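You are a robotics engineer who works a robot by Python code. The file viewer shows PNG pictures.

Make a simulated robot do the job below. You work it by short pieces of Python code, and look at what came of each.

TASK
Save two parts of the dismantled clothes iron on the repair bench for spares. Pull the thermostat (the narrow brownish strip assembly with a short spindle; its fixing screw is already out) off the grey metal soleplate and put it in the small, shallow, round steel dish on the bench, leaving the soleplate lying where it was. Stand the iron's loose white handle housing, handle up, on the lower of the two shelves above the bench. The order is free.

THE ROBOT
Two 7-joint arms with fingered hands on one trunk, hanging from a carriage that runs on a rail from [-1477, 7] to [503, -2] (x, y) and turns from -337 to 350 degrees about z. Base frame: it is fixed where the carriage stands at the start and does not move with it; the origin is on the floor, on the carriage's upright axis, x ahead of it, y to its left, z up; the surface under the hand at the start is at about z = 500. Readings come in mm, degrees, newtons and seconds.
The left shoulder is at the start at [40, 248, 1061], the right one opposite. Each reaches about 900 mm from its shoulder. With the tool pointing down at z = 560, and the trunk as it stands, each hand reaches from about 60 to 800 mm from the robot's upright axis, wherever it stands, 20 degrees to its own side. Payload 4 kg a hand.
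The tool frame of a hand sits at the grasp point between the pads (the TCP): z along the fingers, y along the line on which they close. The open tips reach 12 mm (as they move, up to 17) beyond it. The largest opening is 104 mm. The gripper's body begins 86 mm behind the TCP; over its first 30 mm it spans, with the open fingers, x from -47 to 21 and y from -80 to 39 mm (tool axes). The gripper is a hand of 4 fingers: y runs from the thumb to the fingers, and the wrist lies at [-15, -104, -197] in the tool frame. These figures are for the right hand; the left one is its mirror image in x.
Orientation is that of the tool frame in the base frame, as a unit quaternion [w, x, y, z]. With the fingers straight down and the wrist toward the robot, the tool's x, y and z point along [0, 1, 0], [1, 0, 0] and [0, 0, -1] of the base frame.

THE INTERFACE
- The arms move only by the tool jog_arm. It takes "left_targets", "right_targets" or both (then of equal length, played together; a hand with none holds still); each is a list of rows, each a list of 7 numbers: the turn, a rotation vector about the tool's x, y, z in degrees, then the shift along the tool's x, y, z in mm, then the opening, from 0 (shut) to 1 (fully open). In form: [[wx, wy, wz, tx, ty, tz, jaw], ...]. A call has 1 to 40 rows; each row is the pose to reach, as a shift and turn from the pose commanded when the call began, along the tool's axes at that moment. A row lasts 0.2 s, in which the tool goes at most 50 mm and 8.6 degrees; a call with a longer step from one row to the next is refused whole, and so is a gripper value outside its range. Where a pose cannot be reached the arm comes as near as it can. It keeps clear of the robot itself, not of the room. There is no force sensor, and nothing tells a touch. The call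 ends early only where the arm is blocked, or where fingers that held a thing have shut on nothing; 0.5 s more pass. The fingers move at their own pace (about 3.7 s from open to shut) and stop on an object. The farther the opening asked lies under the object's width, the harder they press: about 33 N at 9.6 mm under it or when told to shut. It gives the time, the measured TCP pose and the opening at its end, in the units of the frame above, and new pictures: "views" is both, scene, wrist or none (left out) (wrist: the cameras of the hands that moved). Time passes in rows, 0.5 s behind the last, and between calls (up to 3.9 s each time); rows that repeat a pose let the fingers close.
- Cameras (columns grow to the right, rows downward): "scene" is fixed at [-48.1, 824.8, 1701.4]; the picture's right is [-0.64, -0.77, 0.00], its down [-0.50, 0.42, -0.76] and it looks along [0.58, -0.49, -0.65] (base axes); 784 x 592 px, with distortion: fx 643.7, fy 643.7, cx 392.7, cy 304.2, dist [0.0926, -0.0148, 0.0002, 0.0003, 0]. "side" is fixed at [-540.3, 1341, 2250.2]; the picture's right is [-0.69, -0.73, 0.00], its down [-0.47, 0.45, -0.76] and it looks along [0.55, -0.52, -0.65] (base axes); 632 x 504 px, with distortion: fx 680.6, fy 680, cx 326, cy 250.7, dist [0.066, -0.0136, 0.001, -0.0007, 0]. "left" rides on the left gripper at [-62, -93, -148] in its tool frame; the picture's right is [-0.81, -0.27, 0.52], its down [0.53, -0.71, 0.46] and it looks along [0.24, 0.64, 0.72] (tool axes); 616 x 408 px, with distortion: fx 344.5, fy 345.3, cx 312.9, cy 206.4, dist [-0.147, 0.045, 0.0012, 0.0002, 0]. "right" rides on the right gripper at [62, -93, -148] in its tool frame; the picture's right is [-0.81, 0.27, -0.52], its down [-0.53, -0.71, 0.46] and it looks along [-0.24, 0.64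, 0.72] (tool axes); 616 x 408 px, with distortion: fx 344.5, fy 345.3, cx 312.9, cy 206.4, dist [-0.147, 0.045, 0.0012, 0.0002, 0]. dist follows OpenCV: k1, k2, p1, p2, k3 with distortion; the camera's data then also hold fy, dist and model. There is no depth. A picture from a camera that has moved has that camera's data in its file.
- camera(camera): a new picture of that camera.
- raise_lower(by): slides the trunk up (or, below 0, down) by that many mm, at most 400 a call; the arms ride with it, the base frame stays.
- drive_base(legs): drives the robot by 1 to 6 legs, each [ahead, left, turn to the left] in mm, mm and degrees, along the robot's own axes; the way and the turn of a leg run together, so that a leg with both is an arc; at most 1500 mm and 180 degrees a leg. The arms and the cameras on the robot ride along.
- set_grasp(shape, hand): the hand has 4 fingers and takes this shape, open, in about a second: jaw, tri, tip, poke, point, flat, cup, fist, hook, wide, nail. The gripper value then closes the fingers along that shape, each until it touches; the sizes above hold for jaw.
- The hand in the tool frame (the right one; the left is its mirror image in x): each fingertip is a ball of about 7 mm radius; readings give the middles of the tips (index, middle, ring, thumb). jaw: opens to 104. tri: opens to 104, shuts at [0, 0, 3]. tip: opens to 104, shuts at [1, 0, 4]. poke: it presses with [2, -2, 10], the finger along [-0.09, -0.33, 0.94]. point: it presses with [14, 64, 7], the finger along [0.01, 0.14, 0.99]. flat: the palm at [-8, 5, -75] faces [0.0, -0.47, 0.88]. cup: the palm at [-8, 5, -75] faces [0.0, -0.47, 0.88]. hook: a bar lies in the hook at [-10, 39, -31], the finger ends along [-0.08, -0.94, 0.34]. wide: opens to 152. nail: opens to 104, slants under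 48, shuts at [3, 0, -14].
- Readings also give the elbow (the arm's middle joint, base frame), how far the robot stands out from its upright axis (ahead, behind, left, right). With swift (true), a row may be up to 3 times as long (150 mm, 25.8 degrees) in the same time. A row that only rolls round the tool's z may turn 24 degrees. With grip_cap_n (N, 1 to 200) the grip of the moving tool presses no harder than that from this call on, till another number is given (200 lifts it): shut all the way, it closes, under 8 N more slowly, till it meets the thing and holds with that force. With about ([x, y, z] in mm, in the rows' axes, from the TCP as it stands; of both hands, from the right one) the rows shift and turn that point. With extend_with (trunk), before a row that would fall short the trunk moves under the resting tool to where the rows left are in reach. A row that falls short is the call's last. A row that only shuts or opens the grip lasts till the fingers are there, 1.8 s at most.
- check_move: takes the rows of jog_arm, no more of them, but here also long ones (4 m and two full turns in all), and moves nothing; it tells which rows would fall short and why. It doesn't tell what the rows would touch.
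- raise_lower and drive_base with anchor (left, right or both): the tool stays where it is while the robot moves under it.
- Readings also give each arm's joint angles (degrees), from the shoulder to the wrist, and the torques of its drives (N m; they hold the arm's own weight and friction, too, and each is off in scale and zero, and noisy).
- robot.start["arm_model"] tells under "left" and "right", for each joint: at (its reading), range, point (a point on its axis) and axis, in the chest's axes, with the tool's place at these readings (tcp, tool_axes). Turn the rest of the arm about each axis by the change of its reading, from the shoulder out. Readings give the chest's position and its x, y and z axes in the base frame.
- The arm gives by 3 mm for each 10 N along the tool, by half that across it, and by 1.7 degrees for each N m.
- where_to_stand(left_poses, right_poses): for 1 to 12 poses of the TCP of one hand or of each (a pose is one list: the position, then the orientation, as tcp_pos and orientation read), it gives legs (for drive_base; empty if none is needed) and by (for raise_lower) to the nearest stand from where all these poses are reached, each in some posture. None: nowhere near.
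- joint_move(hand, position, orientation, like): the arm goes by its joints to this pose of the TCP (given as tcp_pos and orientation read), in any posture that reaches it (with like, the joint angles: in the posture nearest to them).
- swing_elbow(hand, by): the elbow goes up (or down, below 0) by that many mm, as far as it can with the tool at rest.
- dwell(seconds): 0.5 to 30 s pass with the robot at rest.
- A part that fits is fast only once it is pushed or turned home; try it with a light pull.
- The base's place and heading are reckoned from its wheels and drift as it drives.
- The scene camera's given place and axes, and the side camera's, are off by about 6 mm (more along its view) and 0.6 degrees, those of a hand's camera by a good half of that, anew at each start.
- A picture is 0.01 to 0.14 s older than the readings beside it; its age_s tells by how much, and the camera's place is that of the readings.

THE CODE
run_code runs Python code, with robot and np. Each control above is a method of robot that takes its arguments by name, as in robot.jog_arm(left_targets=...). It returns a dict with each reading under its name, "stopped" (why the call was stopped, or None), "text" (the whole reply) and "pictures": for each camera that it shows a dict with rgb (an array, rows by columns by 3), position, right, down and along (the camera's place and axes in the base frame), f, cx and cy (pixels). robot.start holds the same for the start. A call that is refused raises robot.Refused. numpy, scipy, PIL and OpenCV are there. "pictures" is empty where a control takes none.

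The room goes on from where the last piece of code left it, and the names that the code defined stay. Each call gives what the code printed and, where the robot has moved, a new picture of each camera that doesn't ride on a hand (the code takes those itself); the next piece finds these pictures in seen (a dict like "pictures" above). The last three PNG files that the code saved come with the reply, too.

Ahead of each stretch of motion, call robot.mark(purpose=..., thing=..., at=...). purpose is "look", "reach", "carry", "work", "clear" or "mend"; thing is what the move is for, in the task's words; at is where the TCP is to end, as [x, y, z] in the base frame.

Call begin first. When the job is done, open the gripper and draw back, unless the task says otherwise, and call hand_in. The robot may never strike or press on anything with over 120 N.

Request:
begin()

```text
The code runs in /workdir/runs/start0.
clock: 0.0
left_tcp_pos: [487.4, 358.7, 1135.4]
left_orientation: [0.0, 0.707, 0.707, 0.0]
left_opening: 103.9
left_shape: jaw
left_fingertips: [[-6.4, 58.0, 2.7], [11.1, 58.8, 4.2], [27.7, 60.0, 0.4], [-0.6, -58.8, 2.2]]
left_joint angles: [-3.0, 120.5, 29.4, 106.4, 108.9, -70.3, 30.9]
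left_joint torques: [5.85, 11.97, 8.05, -2.97, -0.53, 1.04, 0.02]
left_elbow: [75.1, 523.2, 1239.1]
right_tcp_pos: [631.3, -67.4, 1134.3]
right_orientation: [-0.001, 0.707, 0.707, 0.0]
right_opening: 103.9
right_shape: jaw
right_fingertips: [[5.9, 57.4, 2.5], [-10.4, 59.0, 4.3], [-28.2, 58.9, -0.4], [-0.5, -59.2, 1.4]]
right_joint angles: [106.9, 19.4, -70.9, 72.4, -111.8, 95.3, -131.2]
right_joint torques: [19.06, 0.27, 10.25, -0.53, -0.42, -0.44, 0.01]
right_elbow: [336.2, -327.9, 1162.6]
trunk travel left (down, up): [-183.0, 580.0]
robot x, y, heading: [-1.9, -0.1, 0.3]
stands out: [709.0, 94.0, 602.0, 408.0]
chest position: [-0.5, 0.0, 1061.8]
chest axes: [[1.0, 0.0, 0.0], [0.0, 1.0, 0.0], [0.0, 0.0, 1.0]]
at 0 s; pictures: scene, side
```

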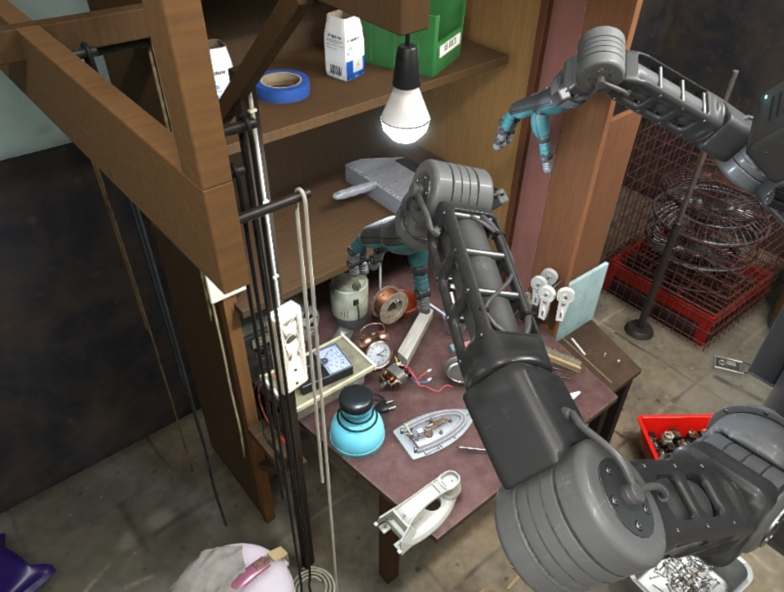

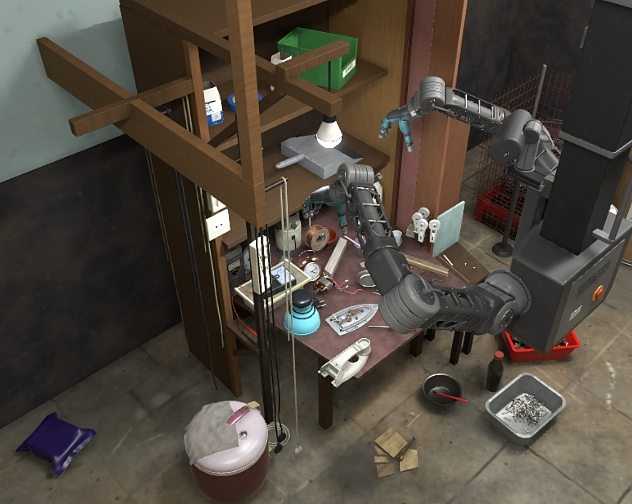

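```python
import numpy as np, cv2, json
from PIL import Image
print(robot.start.keys())
print(json.dumps(robot.start['arm_model'], default=lambda o: np.array(o).tolist()))
P0={}
for c in ['scene','side','left','right']:
    r=robot.camera(camera=c)
    p=r['pictures'][c]
    P0[c]=p
    print(c,{k:v for k,v in p.items() if k!='rgb'})
    Image.fromarray(p['rgb']).save(f'{c}0.png')
def up(p,box,s,name):
    im=Image.fromarray(p['rgb']).crop(box)
    im=im.resize((int(im.width*s),int(im.height*s)),Image.BICUBIC); im.save(name)
up(P0['scene'],(320,340,560,570),4.5,'a.png')
up(P0['left'],(0,0,616,408),2,'b.png')
up(P0['right'],(0,0,616,408),2,'c.png')
```

```text
dict_keys(['stopped', 'text', 'clock', 'left_tcp_pos', 'left_orientation', 'left_opening', 'left_shape', 'left_fingertips', 'left_joint angles', 'left_joint torques', 'left_elbow', 'right_tcp_pos', 'right_orientation', 'right_opening', 'right_shape', 'right_fingertips', 'right_joint angles', 'right_joint torques', 'right_elbow', 'trunk travel left (down, up)', 'robot x, y, heading', 'stands out', 'chest position', 'chest axes', 'pictures', 'arm_model'])
{"left": {"at": [-3.01, 120.51, 29.36, 106.44, 108.94, -70.3, 30.88], "range": [[-66.0, 170.0], [-23.0, 147.0], [-147.0, 147.0], [2.0, 144.0], [-164.0, 164.0], [-115.0, 115.0], [-172.0, 172.0]], "point": [[40.0, 176.5, 0.0], [40.0, 248.3, 0.0], [42.6, 332.1, 49.4], [76.1, 520.2, 176.1], [180.1, 489.1, 218.8], [382.9, 373.8, 270.7], [416.0, 373.8, 226.8]], "axis": [[0.0, -1.0, 0.0], [0.9986, 0.0, -0.0525], [-0.0266, -0.8615, -0.507], [0.4502, 0.4425, -0.7756], [-0.8485, 0.4826, -0.2172], [-0.4093, -0.8585, -0.3089], [-0.6019, -0.0004, 0.7986]], "slides": [false, false, false, false, false, false, false], "tcp": [487.4, 358.8, 73.4], "tool_axes": [[-0.0007, 1.0, 0.0],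 [1.0, 0.0007, 0.0001], [0.0001, 0.0, -1.0]]}, "right": {"at": [106.93, 19.36, -70.9, 72.38, -111.77, 95.31, -131.18], "range": [[-66.0, 170.0], [-23.0, 147.0], [-147.0, 147.0], [2.0, 144.0], [-164.0, 164.0], [-115.0, 115.0], [-172.0, 172.0]], "point": [[40.0, -176.5, 0.0], [40.0, -248.3, 0.0], [127.8, -280.5, 26.8], [339.1, -328.4, 101.6], [416.3, -262.1, 158.6], [528.2, -83.0, 270.5], [561.3, -83.0, 226.6]], "axis": [[0.0, -1.0, 0.0], [0.2912, 0.0, -0.9567], [0.9026, -0.3315, 0.2747], [-0.3789, -0.3087, 0.8724], [0.468, 0.7494, 0.4684], [-0.6009, 0.6585, -0.4531], [0.6019, -0.0002, -0.7985]], "slides": [false, false, false, false, false, false, false], "tcp": [632.7, -68.0, 73.3], "tool_axes": [[0.0002, 1.0, 0.0], [1.0, -0.0002, 0.0002], [0.0002, 0.0, -1.0]]}}
scene {'position': array([ -48.1,  824.8, 1701.4]), 'right': array([-0.6409, -0.7677,  0.    ]), 'down': array([-0.4985,  0.4161, -0.7605]), 'along': array([ 0.5838, -0.4874, -0.6494]), 'f': 643.7, 'cx': 392.7, 'cy': 304.2, 'fy': 643.7, 'dist': array([ 0.0926, -0.0148,  0.0002,  0.0003,  0.    ]), 'model': 'radial', 'age_s': 0.113}
side {'position': array([-540.3, 1341. , 2250.2]), 'right': array([-0.6861, -0.7275,  0.    ]), 'down': array([-0.473 ,  0.4461, -0.7597]), 'along': array([ 0.5527, -0.5213, -0.6502]), 'f': 680.6, 'cx': 326.0, 'cy': 250.7, 'fy': 680.0, 'dist': array([ 0.066 , -0.0136,  0.001 , -0.0007,  0.    ]), 'model': 'radial', 'age_s': 0.108}
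left {'position': array([ 394.8,  295.5, 1283.3]), 'right': array([-0.2737, -0.8104, -0.5181]), 'down': array([-0.7142,  0.532 , -0.4548]), 'along': array([ 0.6442,  0.2455, -0.7244]), 'f': 344.5, 'cx': 312.9, 'cy': 206.4, 'fy': 345.3, 'dist': array([-0.147 ,  0.045 ,  0.0012,  0.0002,  0.    ]), 'model': 'radial', 'age_s': 0.031}
right {'position': array([ 539.1,   -6.3, 1283.7]), 'right': array([ 0.2744, -0.8103,  0.5177]), 'down': array([-0.714 , -0.5324, -0.4548]), 'along': array([ 0.644 , -0.2449, -0.7247]), 'f': 344.5, 'cx': 312.9, 'cy': 206.4, 'fy': 345.3, 'dist': array([-0.147 ,  0.045 ,  0.0012,  0.0002,  0.    ]), 'model': 'radial', 'age_s': 0.039}
at 0 s; pictures: a.png, b.png, c.png
```

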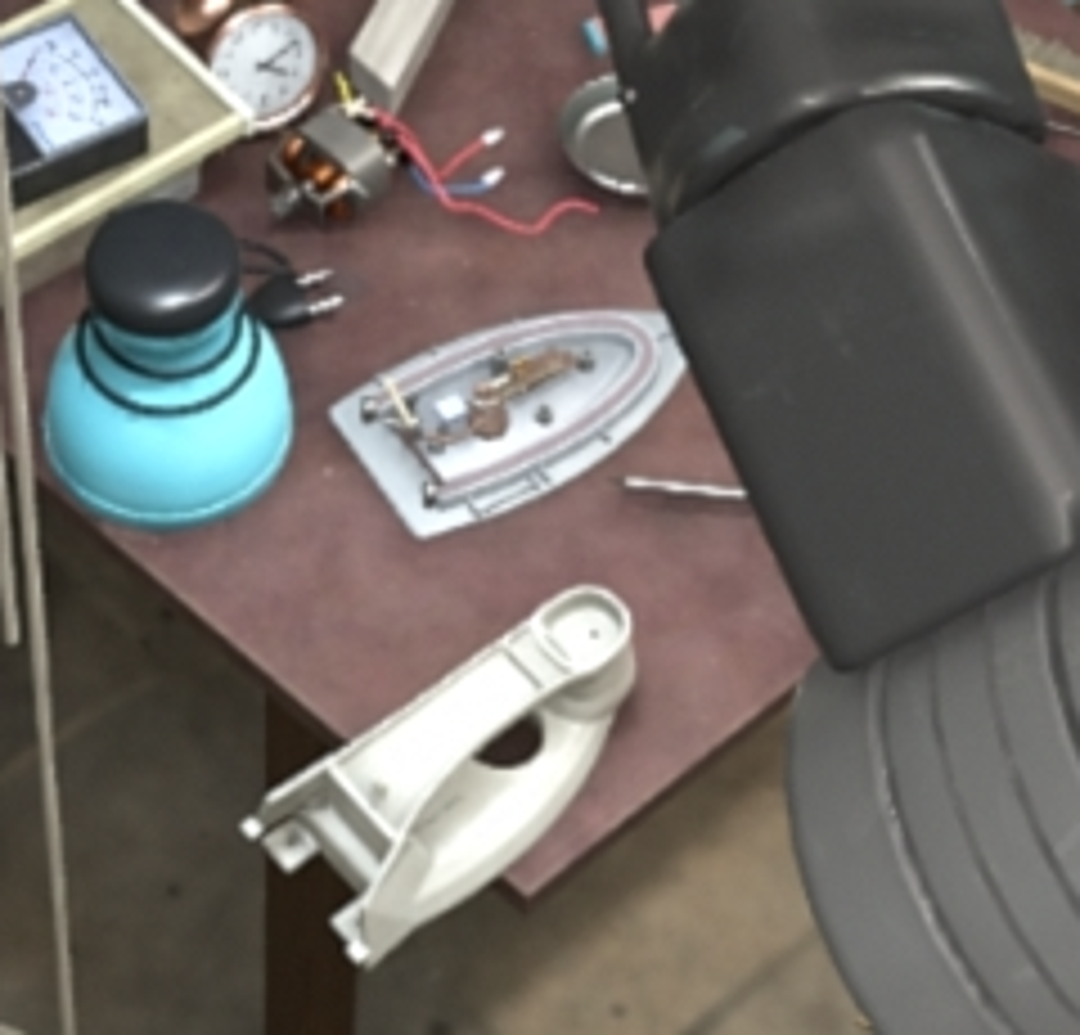

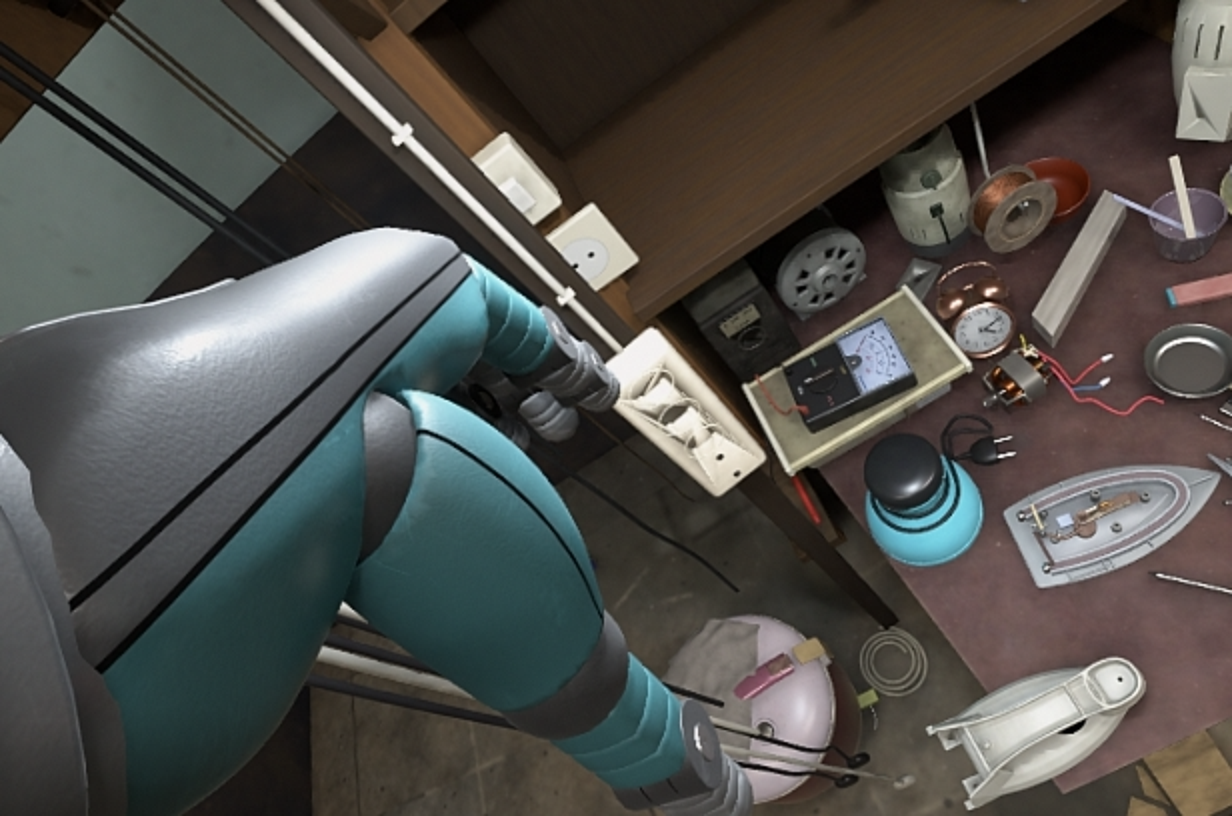

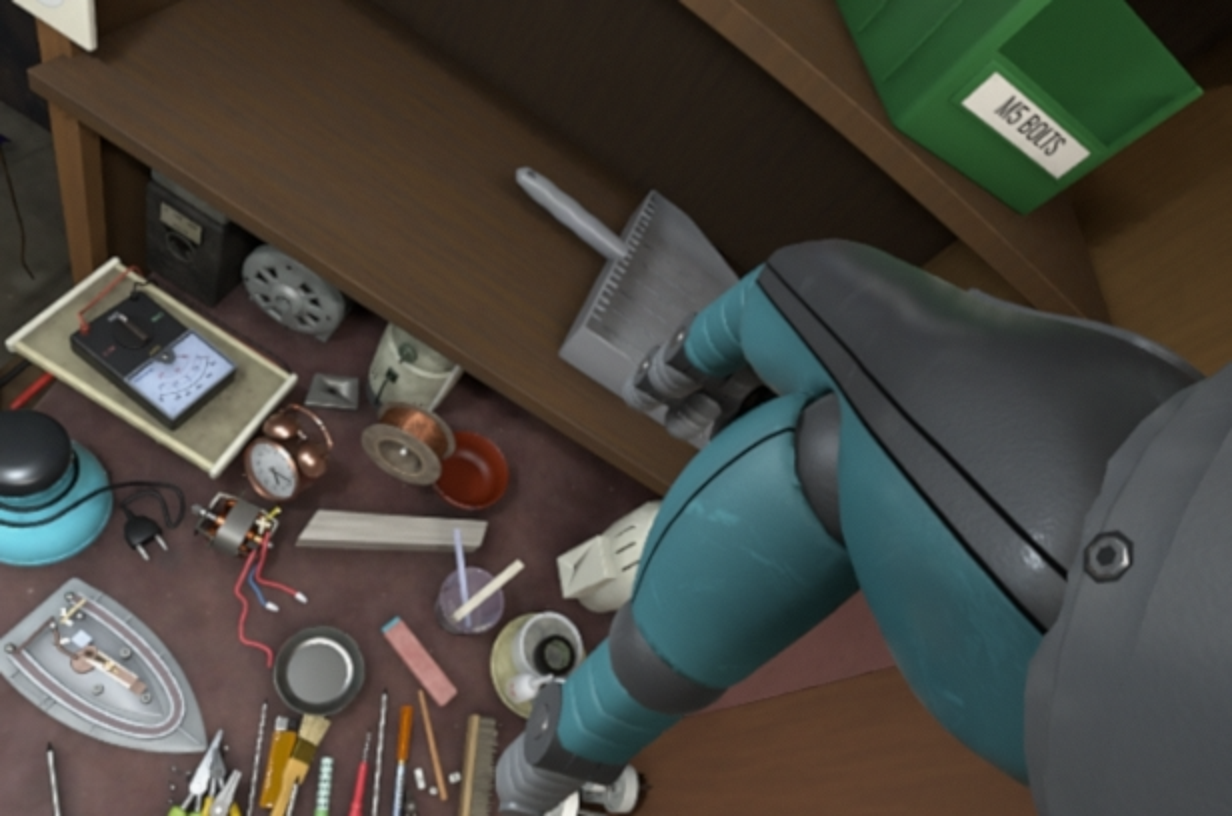

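```python
from PIL import ImageDraw
def K(p): return np.array([[p['f'],0,p['cx']],[0,p.get('fy',p['f']),p['cy']],[0,0,1]])
def Rm(p): return np.array([p['right'],p['down'],p['along']])
def ray(p,uv):
    n=cv2.undistortPointsIter(np.array([[uv]],float),K(p),np.array(p['dist']),None,None,(cv2.TERM_CRITERIA_COUNT|cv2.TERM_CRITERIA_EPS,100,1e-9))[0,0]
    d=Rm(p).T@np.array([n[0],n[1],1]); return np.array(p['position'],float),d/np.linalg.norm(d)
def proj(p,X):
    X=np.atleast_2d(np.array(X,float)); c=(X-p['position'])@Rm(p).T
    uv,_=cv2.projectPoints(c,np.zeros(3),np.zeros(3),K(p),np.array(p['dist'])); return uv[:,0]
def onz(p,uv,z):
    o,d=ray(p,uv); return o+d*(z-o[2])/d[2]
def tri(obs):
    A=np.zeros((3,3));b=np.zeros(3)
    for p,uv in obs:
        o,d=ray(p,uv); M=np.eye(3)-np.outer(d,d); A+=M; b+=M@o
    X=np.linalg.solve(A,b)
    return X.round(1),[ (proj(p,X)[0]-uv).round(1).tolist() for p,uv in obs]
def up(p,box,s,name=None,grid=10,pts=None,lines=None):
    im=Image.fromarray(p['rgb']).crop(box)
    im=im.resize((int(im.width*s),int(im.height*s)),Image.BICUBIC)
    d=ImageDraw.Draw(im)
    if grid:
        for x in range((box[0]//grid+1)*grid,box[2],grid):
            X=(x-box[0]+.5)*s; d.line([(X,0),(X,6)],fill=(255,255,0)); d.text((X-8,8),str(x),fill=(255,255,0))
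            for y in range((box[1]//grid+1)*grid,box[3],grid):
                Y=(y-box[1]+.5)*s; d.point([(X,Y),(X+1,Y),(X,Y+1),(X+1,Y+1)],fill=(0,255,0))
        for y in range((box[1]//grid+1)*grid,box[3],grid):
            Y=(y-box[1]+.5)*s; d.line([(0,Y),(6,Y)],fill=(255,255,0)); d.text((8,Y-5),str(y),fill=(255,255,0))
    if pts is not None:
        for u,v in proj(p,pts):
            X=(u-box[0]+.5)*s;Y=(v-box[1]+.5)*s; d.ellipse([X-3,Y-3,X+3,Y+3],outline=(255,0,0))
    if lines is not None:
        for L in lines:
            q=proj(p,L); d.line([((u-box[0]+.5)*s,(v-box[1]+.5)*s) for u,v in q],fill=(255,0,255))
    if name: im.save(name)
    return im
np.set_printoptions(suppress=True,precision=3,linewidth=160)
up(P0['left'],(490,215,616,305),9,'a.png')
up(P0['right'],(0,280,120,385),9,'b.png')
up(P0['scene'],(385,395,485,470),11,'c.png')
```

```text
at 0 s; pictures: a.png, b.png, c.png
```

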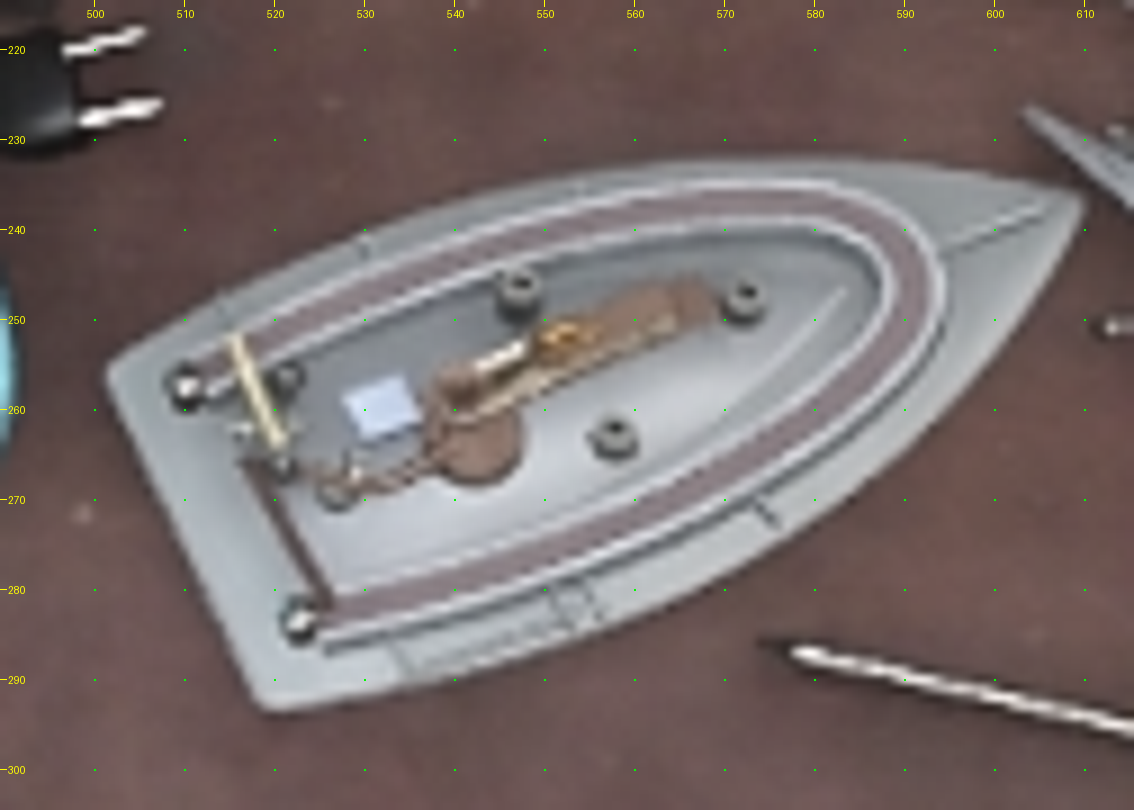

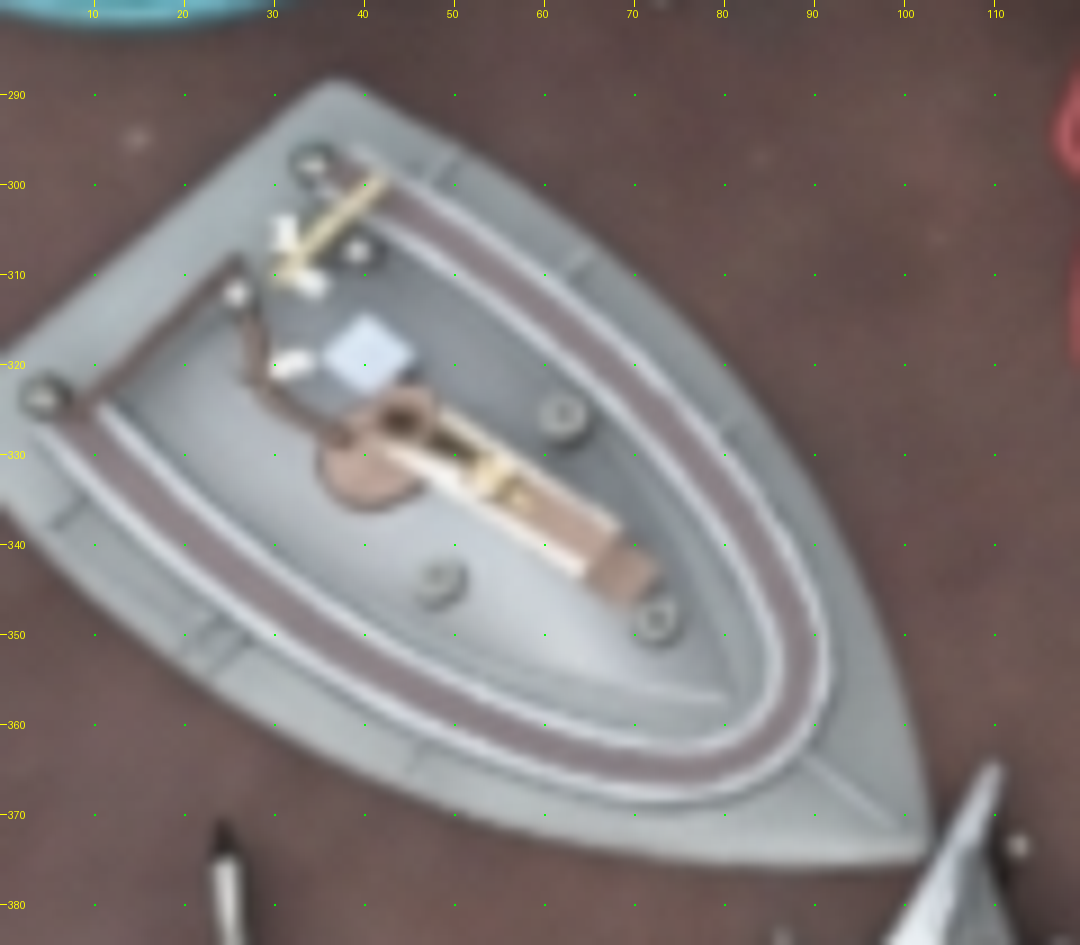

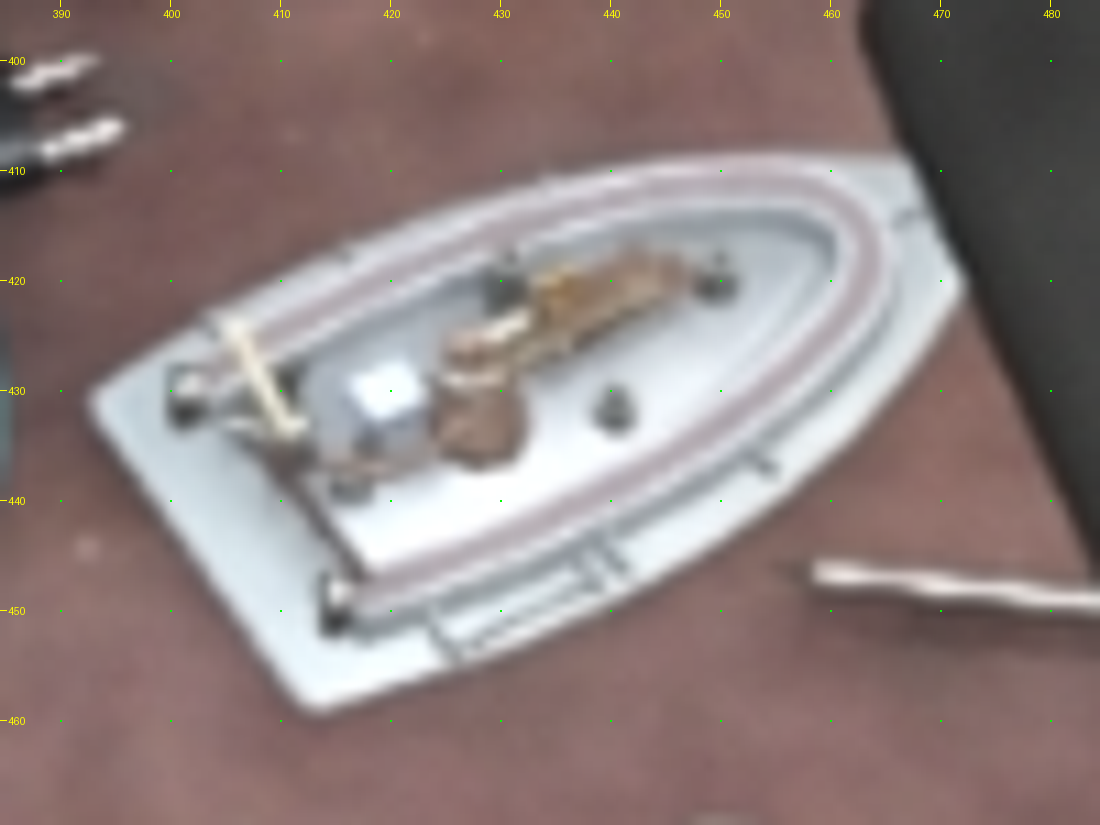

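```python
L,Rr,S,D=P0['left'],P0['right'],P0['scene'],P0['side']
pts={
'tip':[(L,(609.8,237)),(Rr,(102.8,374.5))],
'heelfar':[(L,(501.3,255.7)),(Rr,(36.7,288.5)),(S,(392.5,431))],
'heelnear':[(L,(519,293.3)),(S,(413,459.3))],
'term1':[(L,(510.2,257.5)),(Rr,(34.3,298)),(S,(401.7,429.5))],
'term2':[(L,(522.7,283.5)),(Rr,(4.3,323.8)),(S,(415.3,448.3))],
'square':[(L,(532,259.7)),(Rr,(40.3,319)),(S,(419.8,430))],
'boss1':[(L,(547,246.5)),(Rr,(62.2,325.6)),(S,(430.5,418.5))],
'boss2':[(L,(557.9,262.3)),(Rr,(48.3,344)),(S,(440.5,430.7))],
'boss3':[(L,(572.3,247.3)),(Rr,(72.4,348.3)),(S,(449.8,418.3))],
'stack':[(L,(540.5,257.5)),(Rr,(44,326)),(S,(427.5,426.5))],
'spindle':[(L,(552,252)),(Rr,(54,332)),(S,(435.2,420.3))],
'end':[(L,(568.5,247.5)),(Rr,(71,344.7)),(S,(446.5,419))],
'end2':[(L,(564.5,248)),(Rr,(66.3,340.6)),(S,(443,418.5))],
'disc':[(L,(542.5,263.3)),(Rr,(40.7,330.7)),(S,(428.2,433))],
'pin1':[(L,(505.3,218.3)),(S,(393.2,400))],
'drill':[(L,(574,286)),(Rr,(24.3,371)),(S,(456,446.3))],
'spot':[(L,(498.7,271.5)),(Rr,(14.7,295)),(S,(392.5,444.3))],
}
for k,v in pts.items(): print(k,*tri(v))
up(L,(455,315,585,408),8,'a.png')
up(S,(365,460,475,565),9,'b.png')
up(D,(305,290,400,395),9,'c.png')
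```

```text
tip [589.3   0.7 501. ] [[0.0, -0.0], [0.0, 0.0]]
heelfar [678.6 200.  486. ] [[-3.8, -0.3], [1.4, -3.8], [6.1, 1.8]]
heelnear [594.6 214.7 481.1] [[-5.1, -2.1], [4.6, 1.2]]
term1 [659.4 188.5 501.2] [[-3.7, -0.2], [1.3, -4.0], [6.1, 1.7]]
term2 [599.  199.4 502.6] [[-4.0, -0.5], [1.3, -4.2], [6.4, 1.5]]
square [632.3 155.6 500.7] [[-4.2, -0.0], [1.2, -4.0], [6.3, 1.3]]
boss1 [639.1 115.6 505. ] [[-4.4, 0.1], [1.1, -4.0], [6.3, 1.1]]
boss2 [601.8 117.5 498.3] [[-4.6, 0.1], [1.1, -4.2], [6.5, 0.9]]
boss3 [612.8  76.9 501.5] [[-4.8, 0.2], [0.8, -4.0], [6.5, 0.8]]
stack [623.8 140.7 510.4] [[-3.9, 0.2], [1.2, -4.1], [6.0, 1.0]]
spindle [620.9 118.3 518.1] [[-4.9, -0.1], [1.0, -3.6], [6.3, 1.0]]
end [617.3  82.8 499.3] [[-5.1, 0.2], [0.9, -3.9], [6.7, 0.8]]
end2 [618.7  92.7 507.6] [[-5.7, 0.1], [1.0, -3.6], [6.9, 0.7]]
disc [616.1 142.9 496.1] [[-4.5, 0.2], [1.3, -4.2], [6.6, 1.0]]
pin1 [756.1 139.6 482.6] [[-4.1, -1.9], [3.8, 1.6]]
drill [547.2 122.2 500.4] [[-4.8, -0.3], [0.9, -3.8], [6.2, 0.7]]
spot [650.5 224.  484.9] [[-3.6, -0.2], [1.5, -4.0], [6.1, 1.7]]
at 0 s; pictures: a.png, b.png, c.png
```

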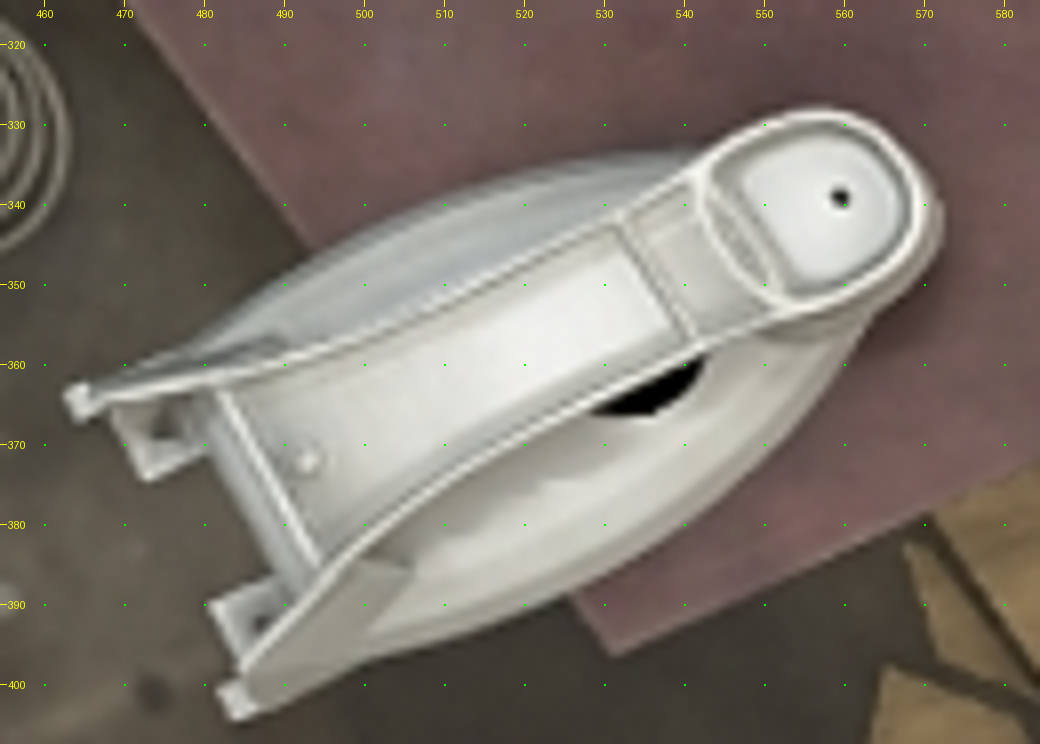

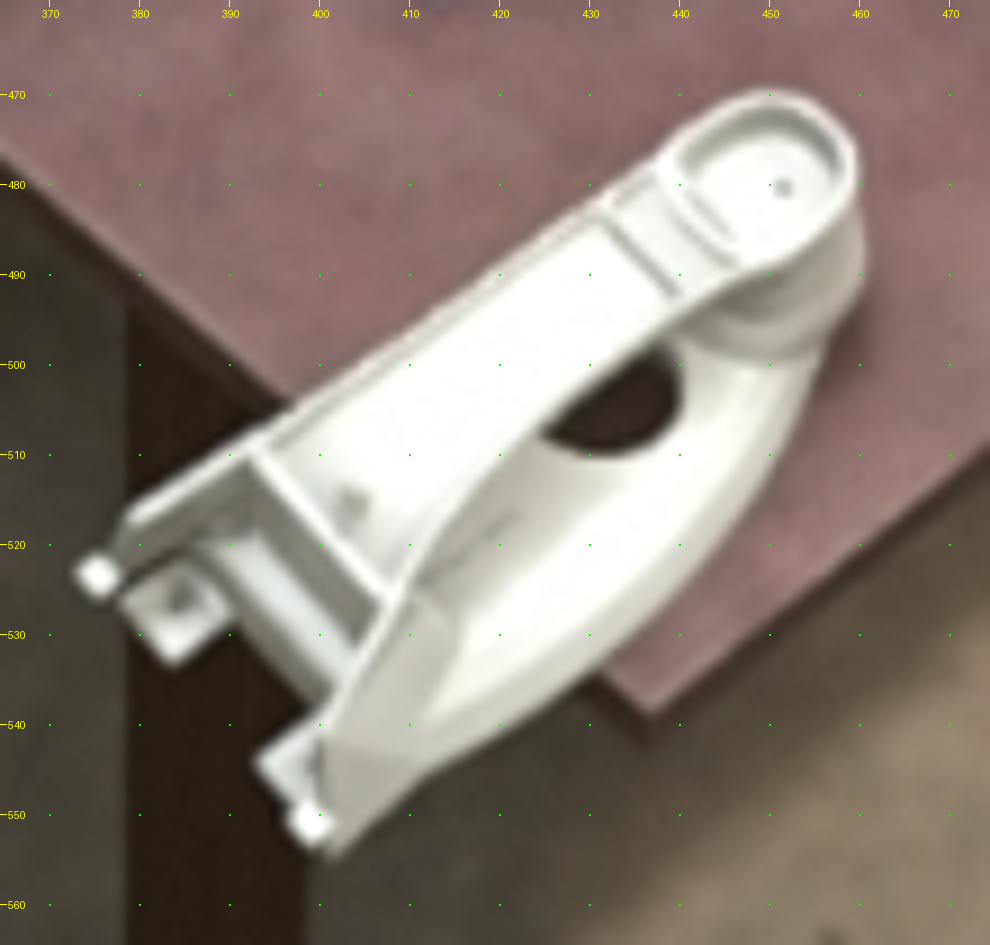

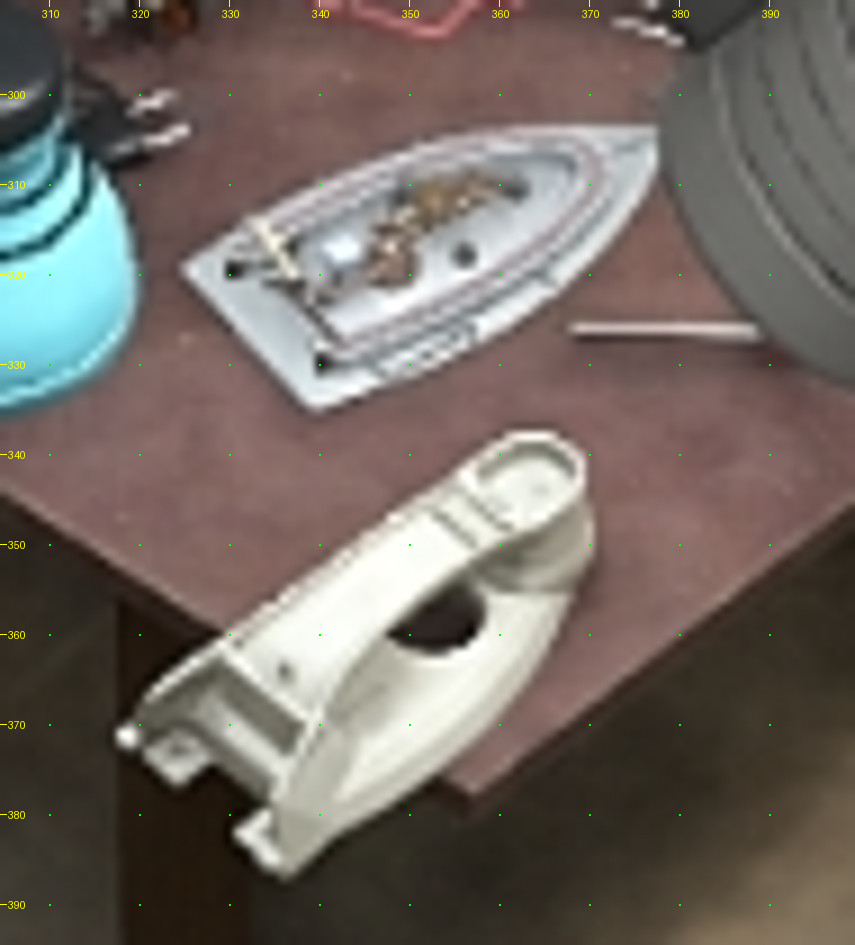

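```python
up(S,(200,0,580,300),3.2,'a.png',grid=20)
up(S,(220,220,480,470),4.5,'b.png',grid=20)
up(D,(180,20,470,320),4,'c.png',grid=20)
```

```text
at 0 s; pictures: a.png, b.png, c.png
```

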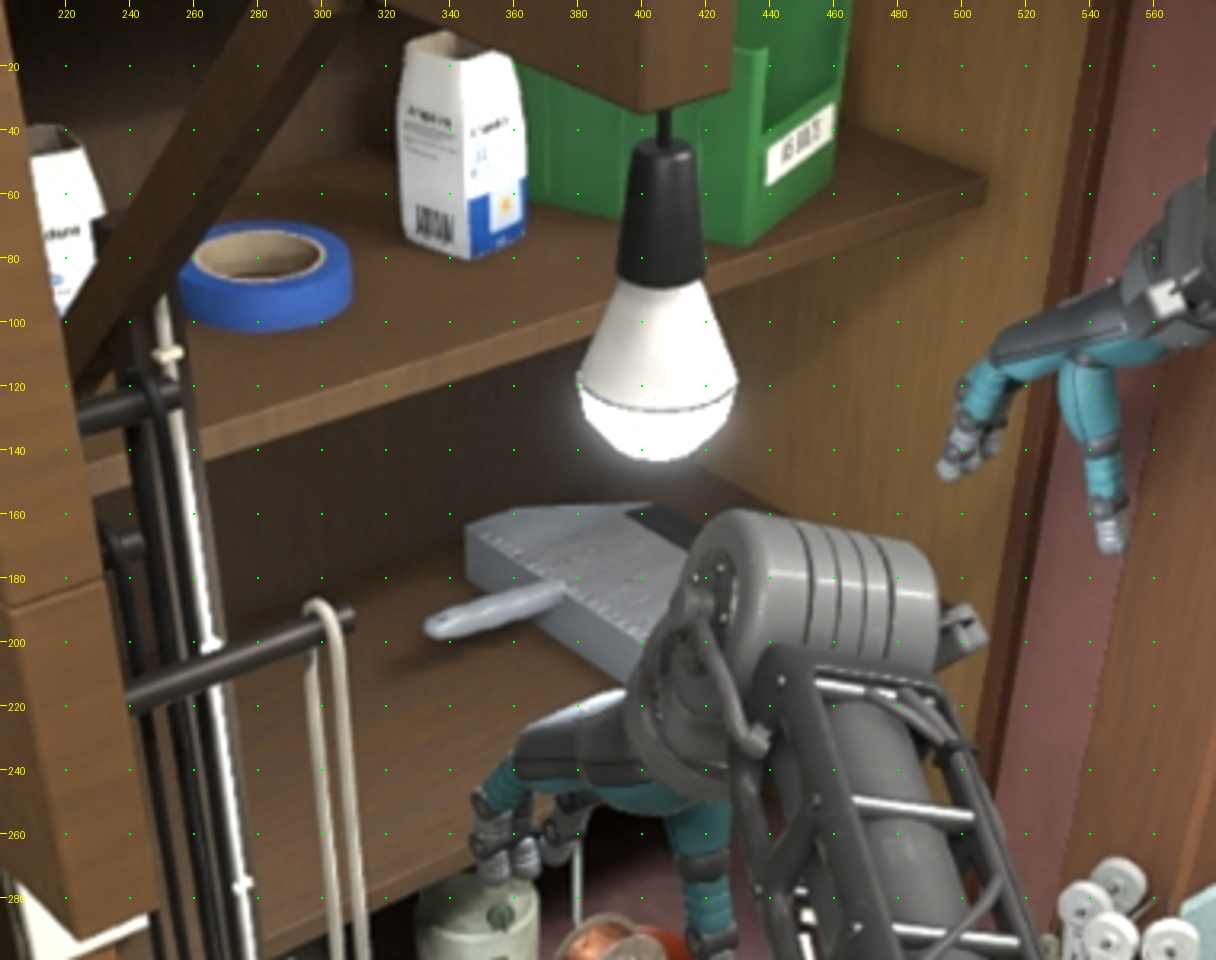

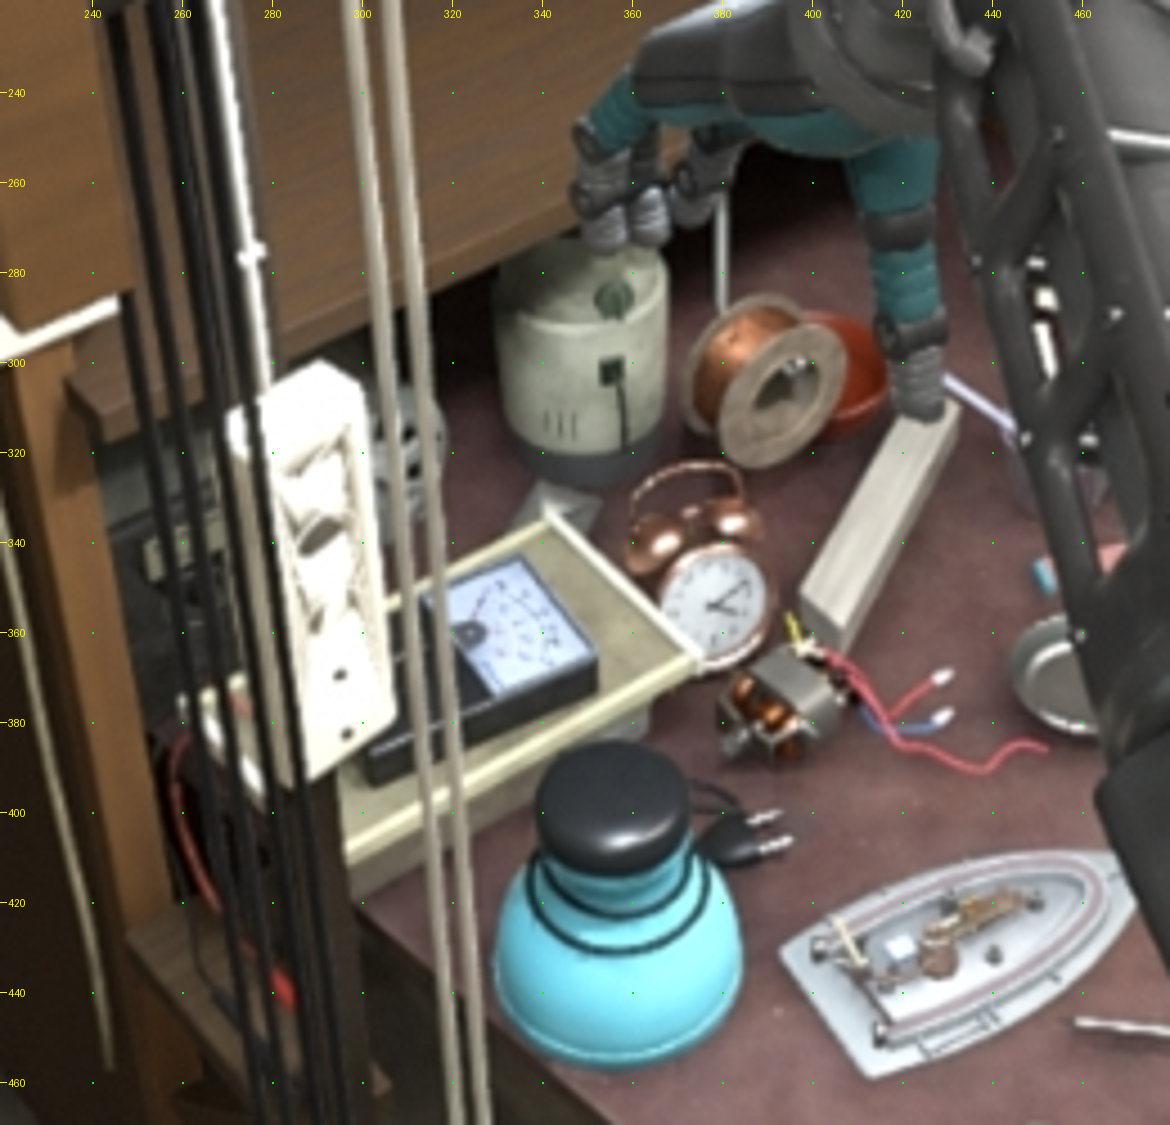

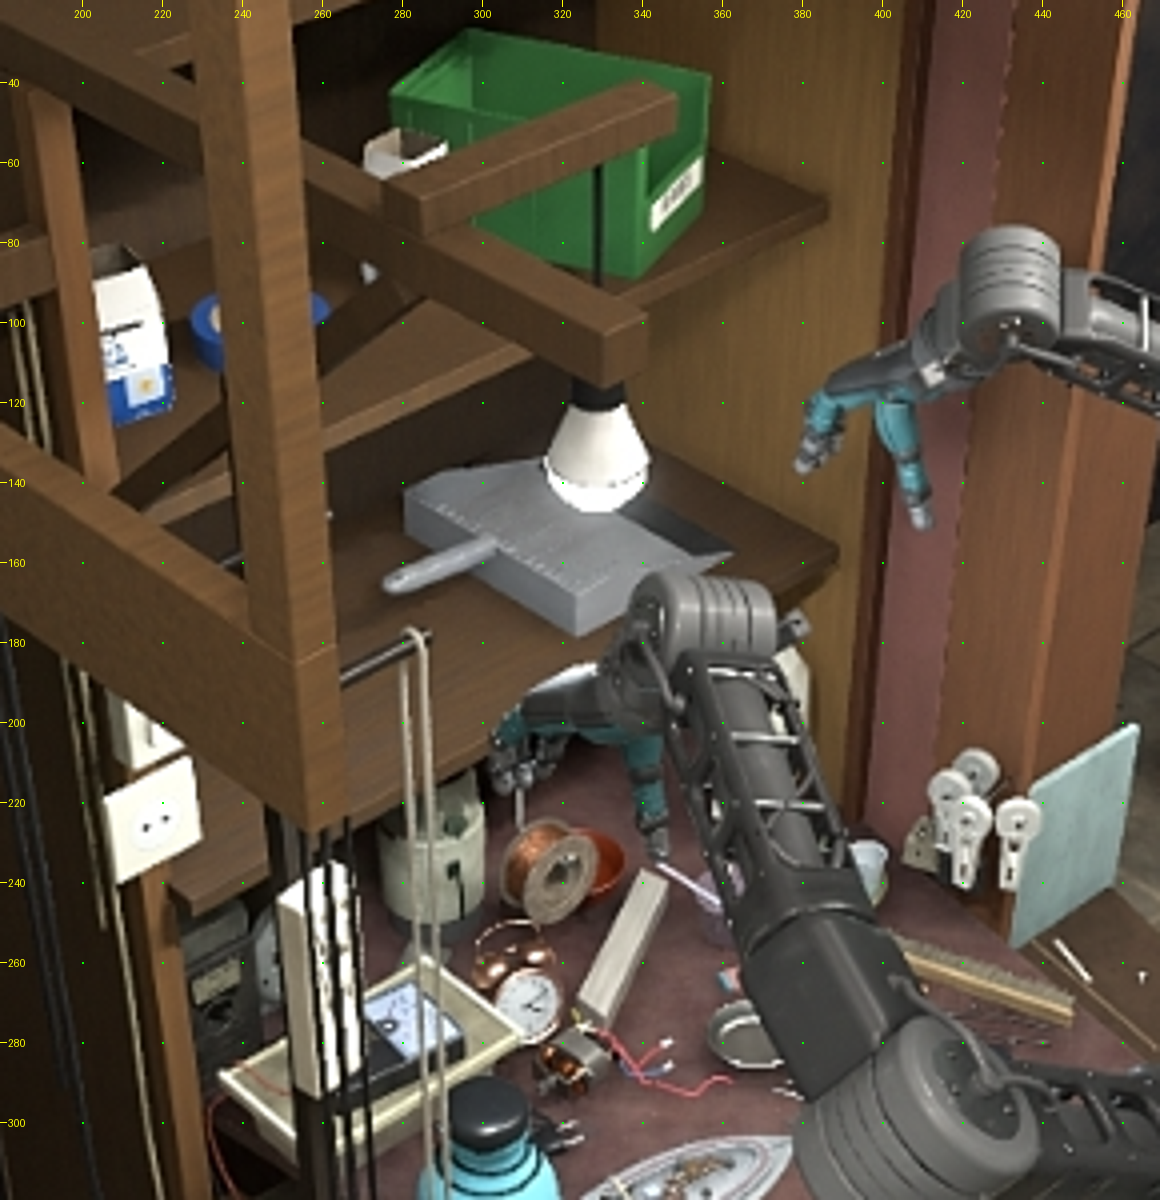

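```python
up(L,(220,0,616,290),3.4,'a.png',grid=20)
up(Rr,(0,0,360,300),3.6,'b.png',grid=20)
up(Rr,(100,260,360,408),5,'c.png',grid=20)
```

```text
at 0 s; pictures: a.png, b.png, c.png
```

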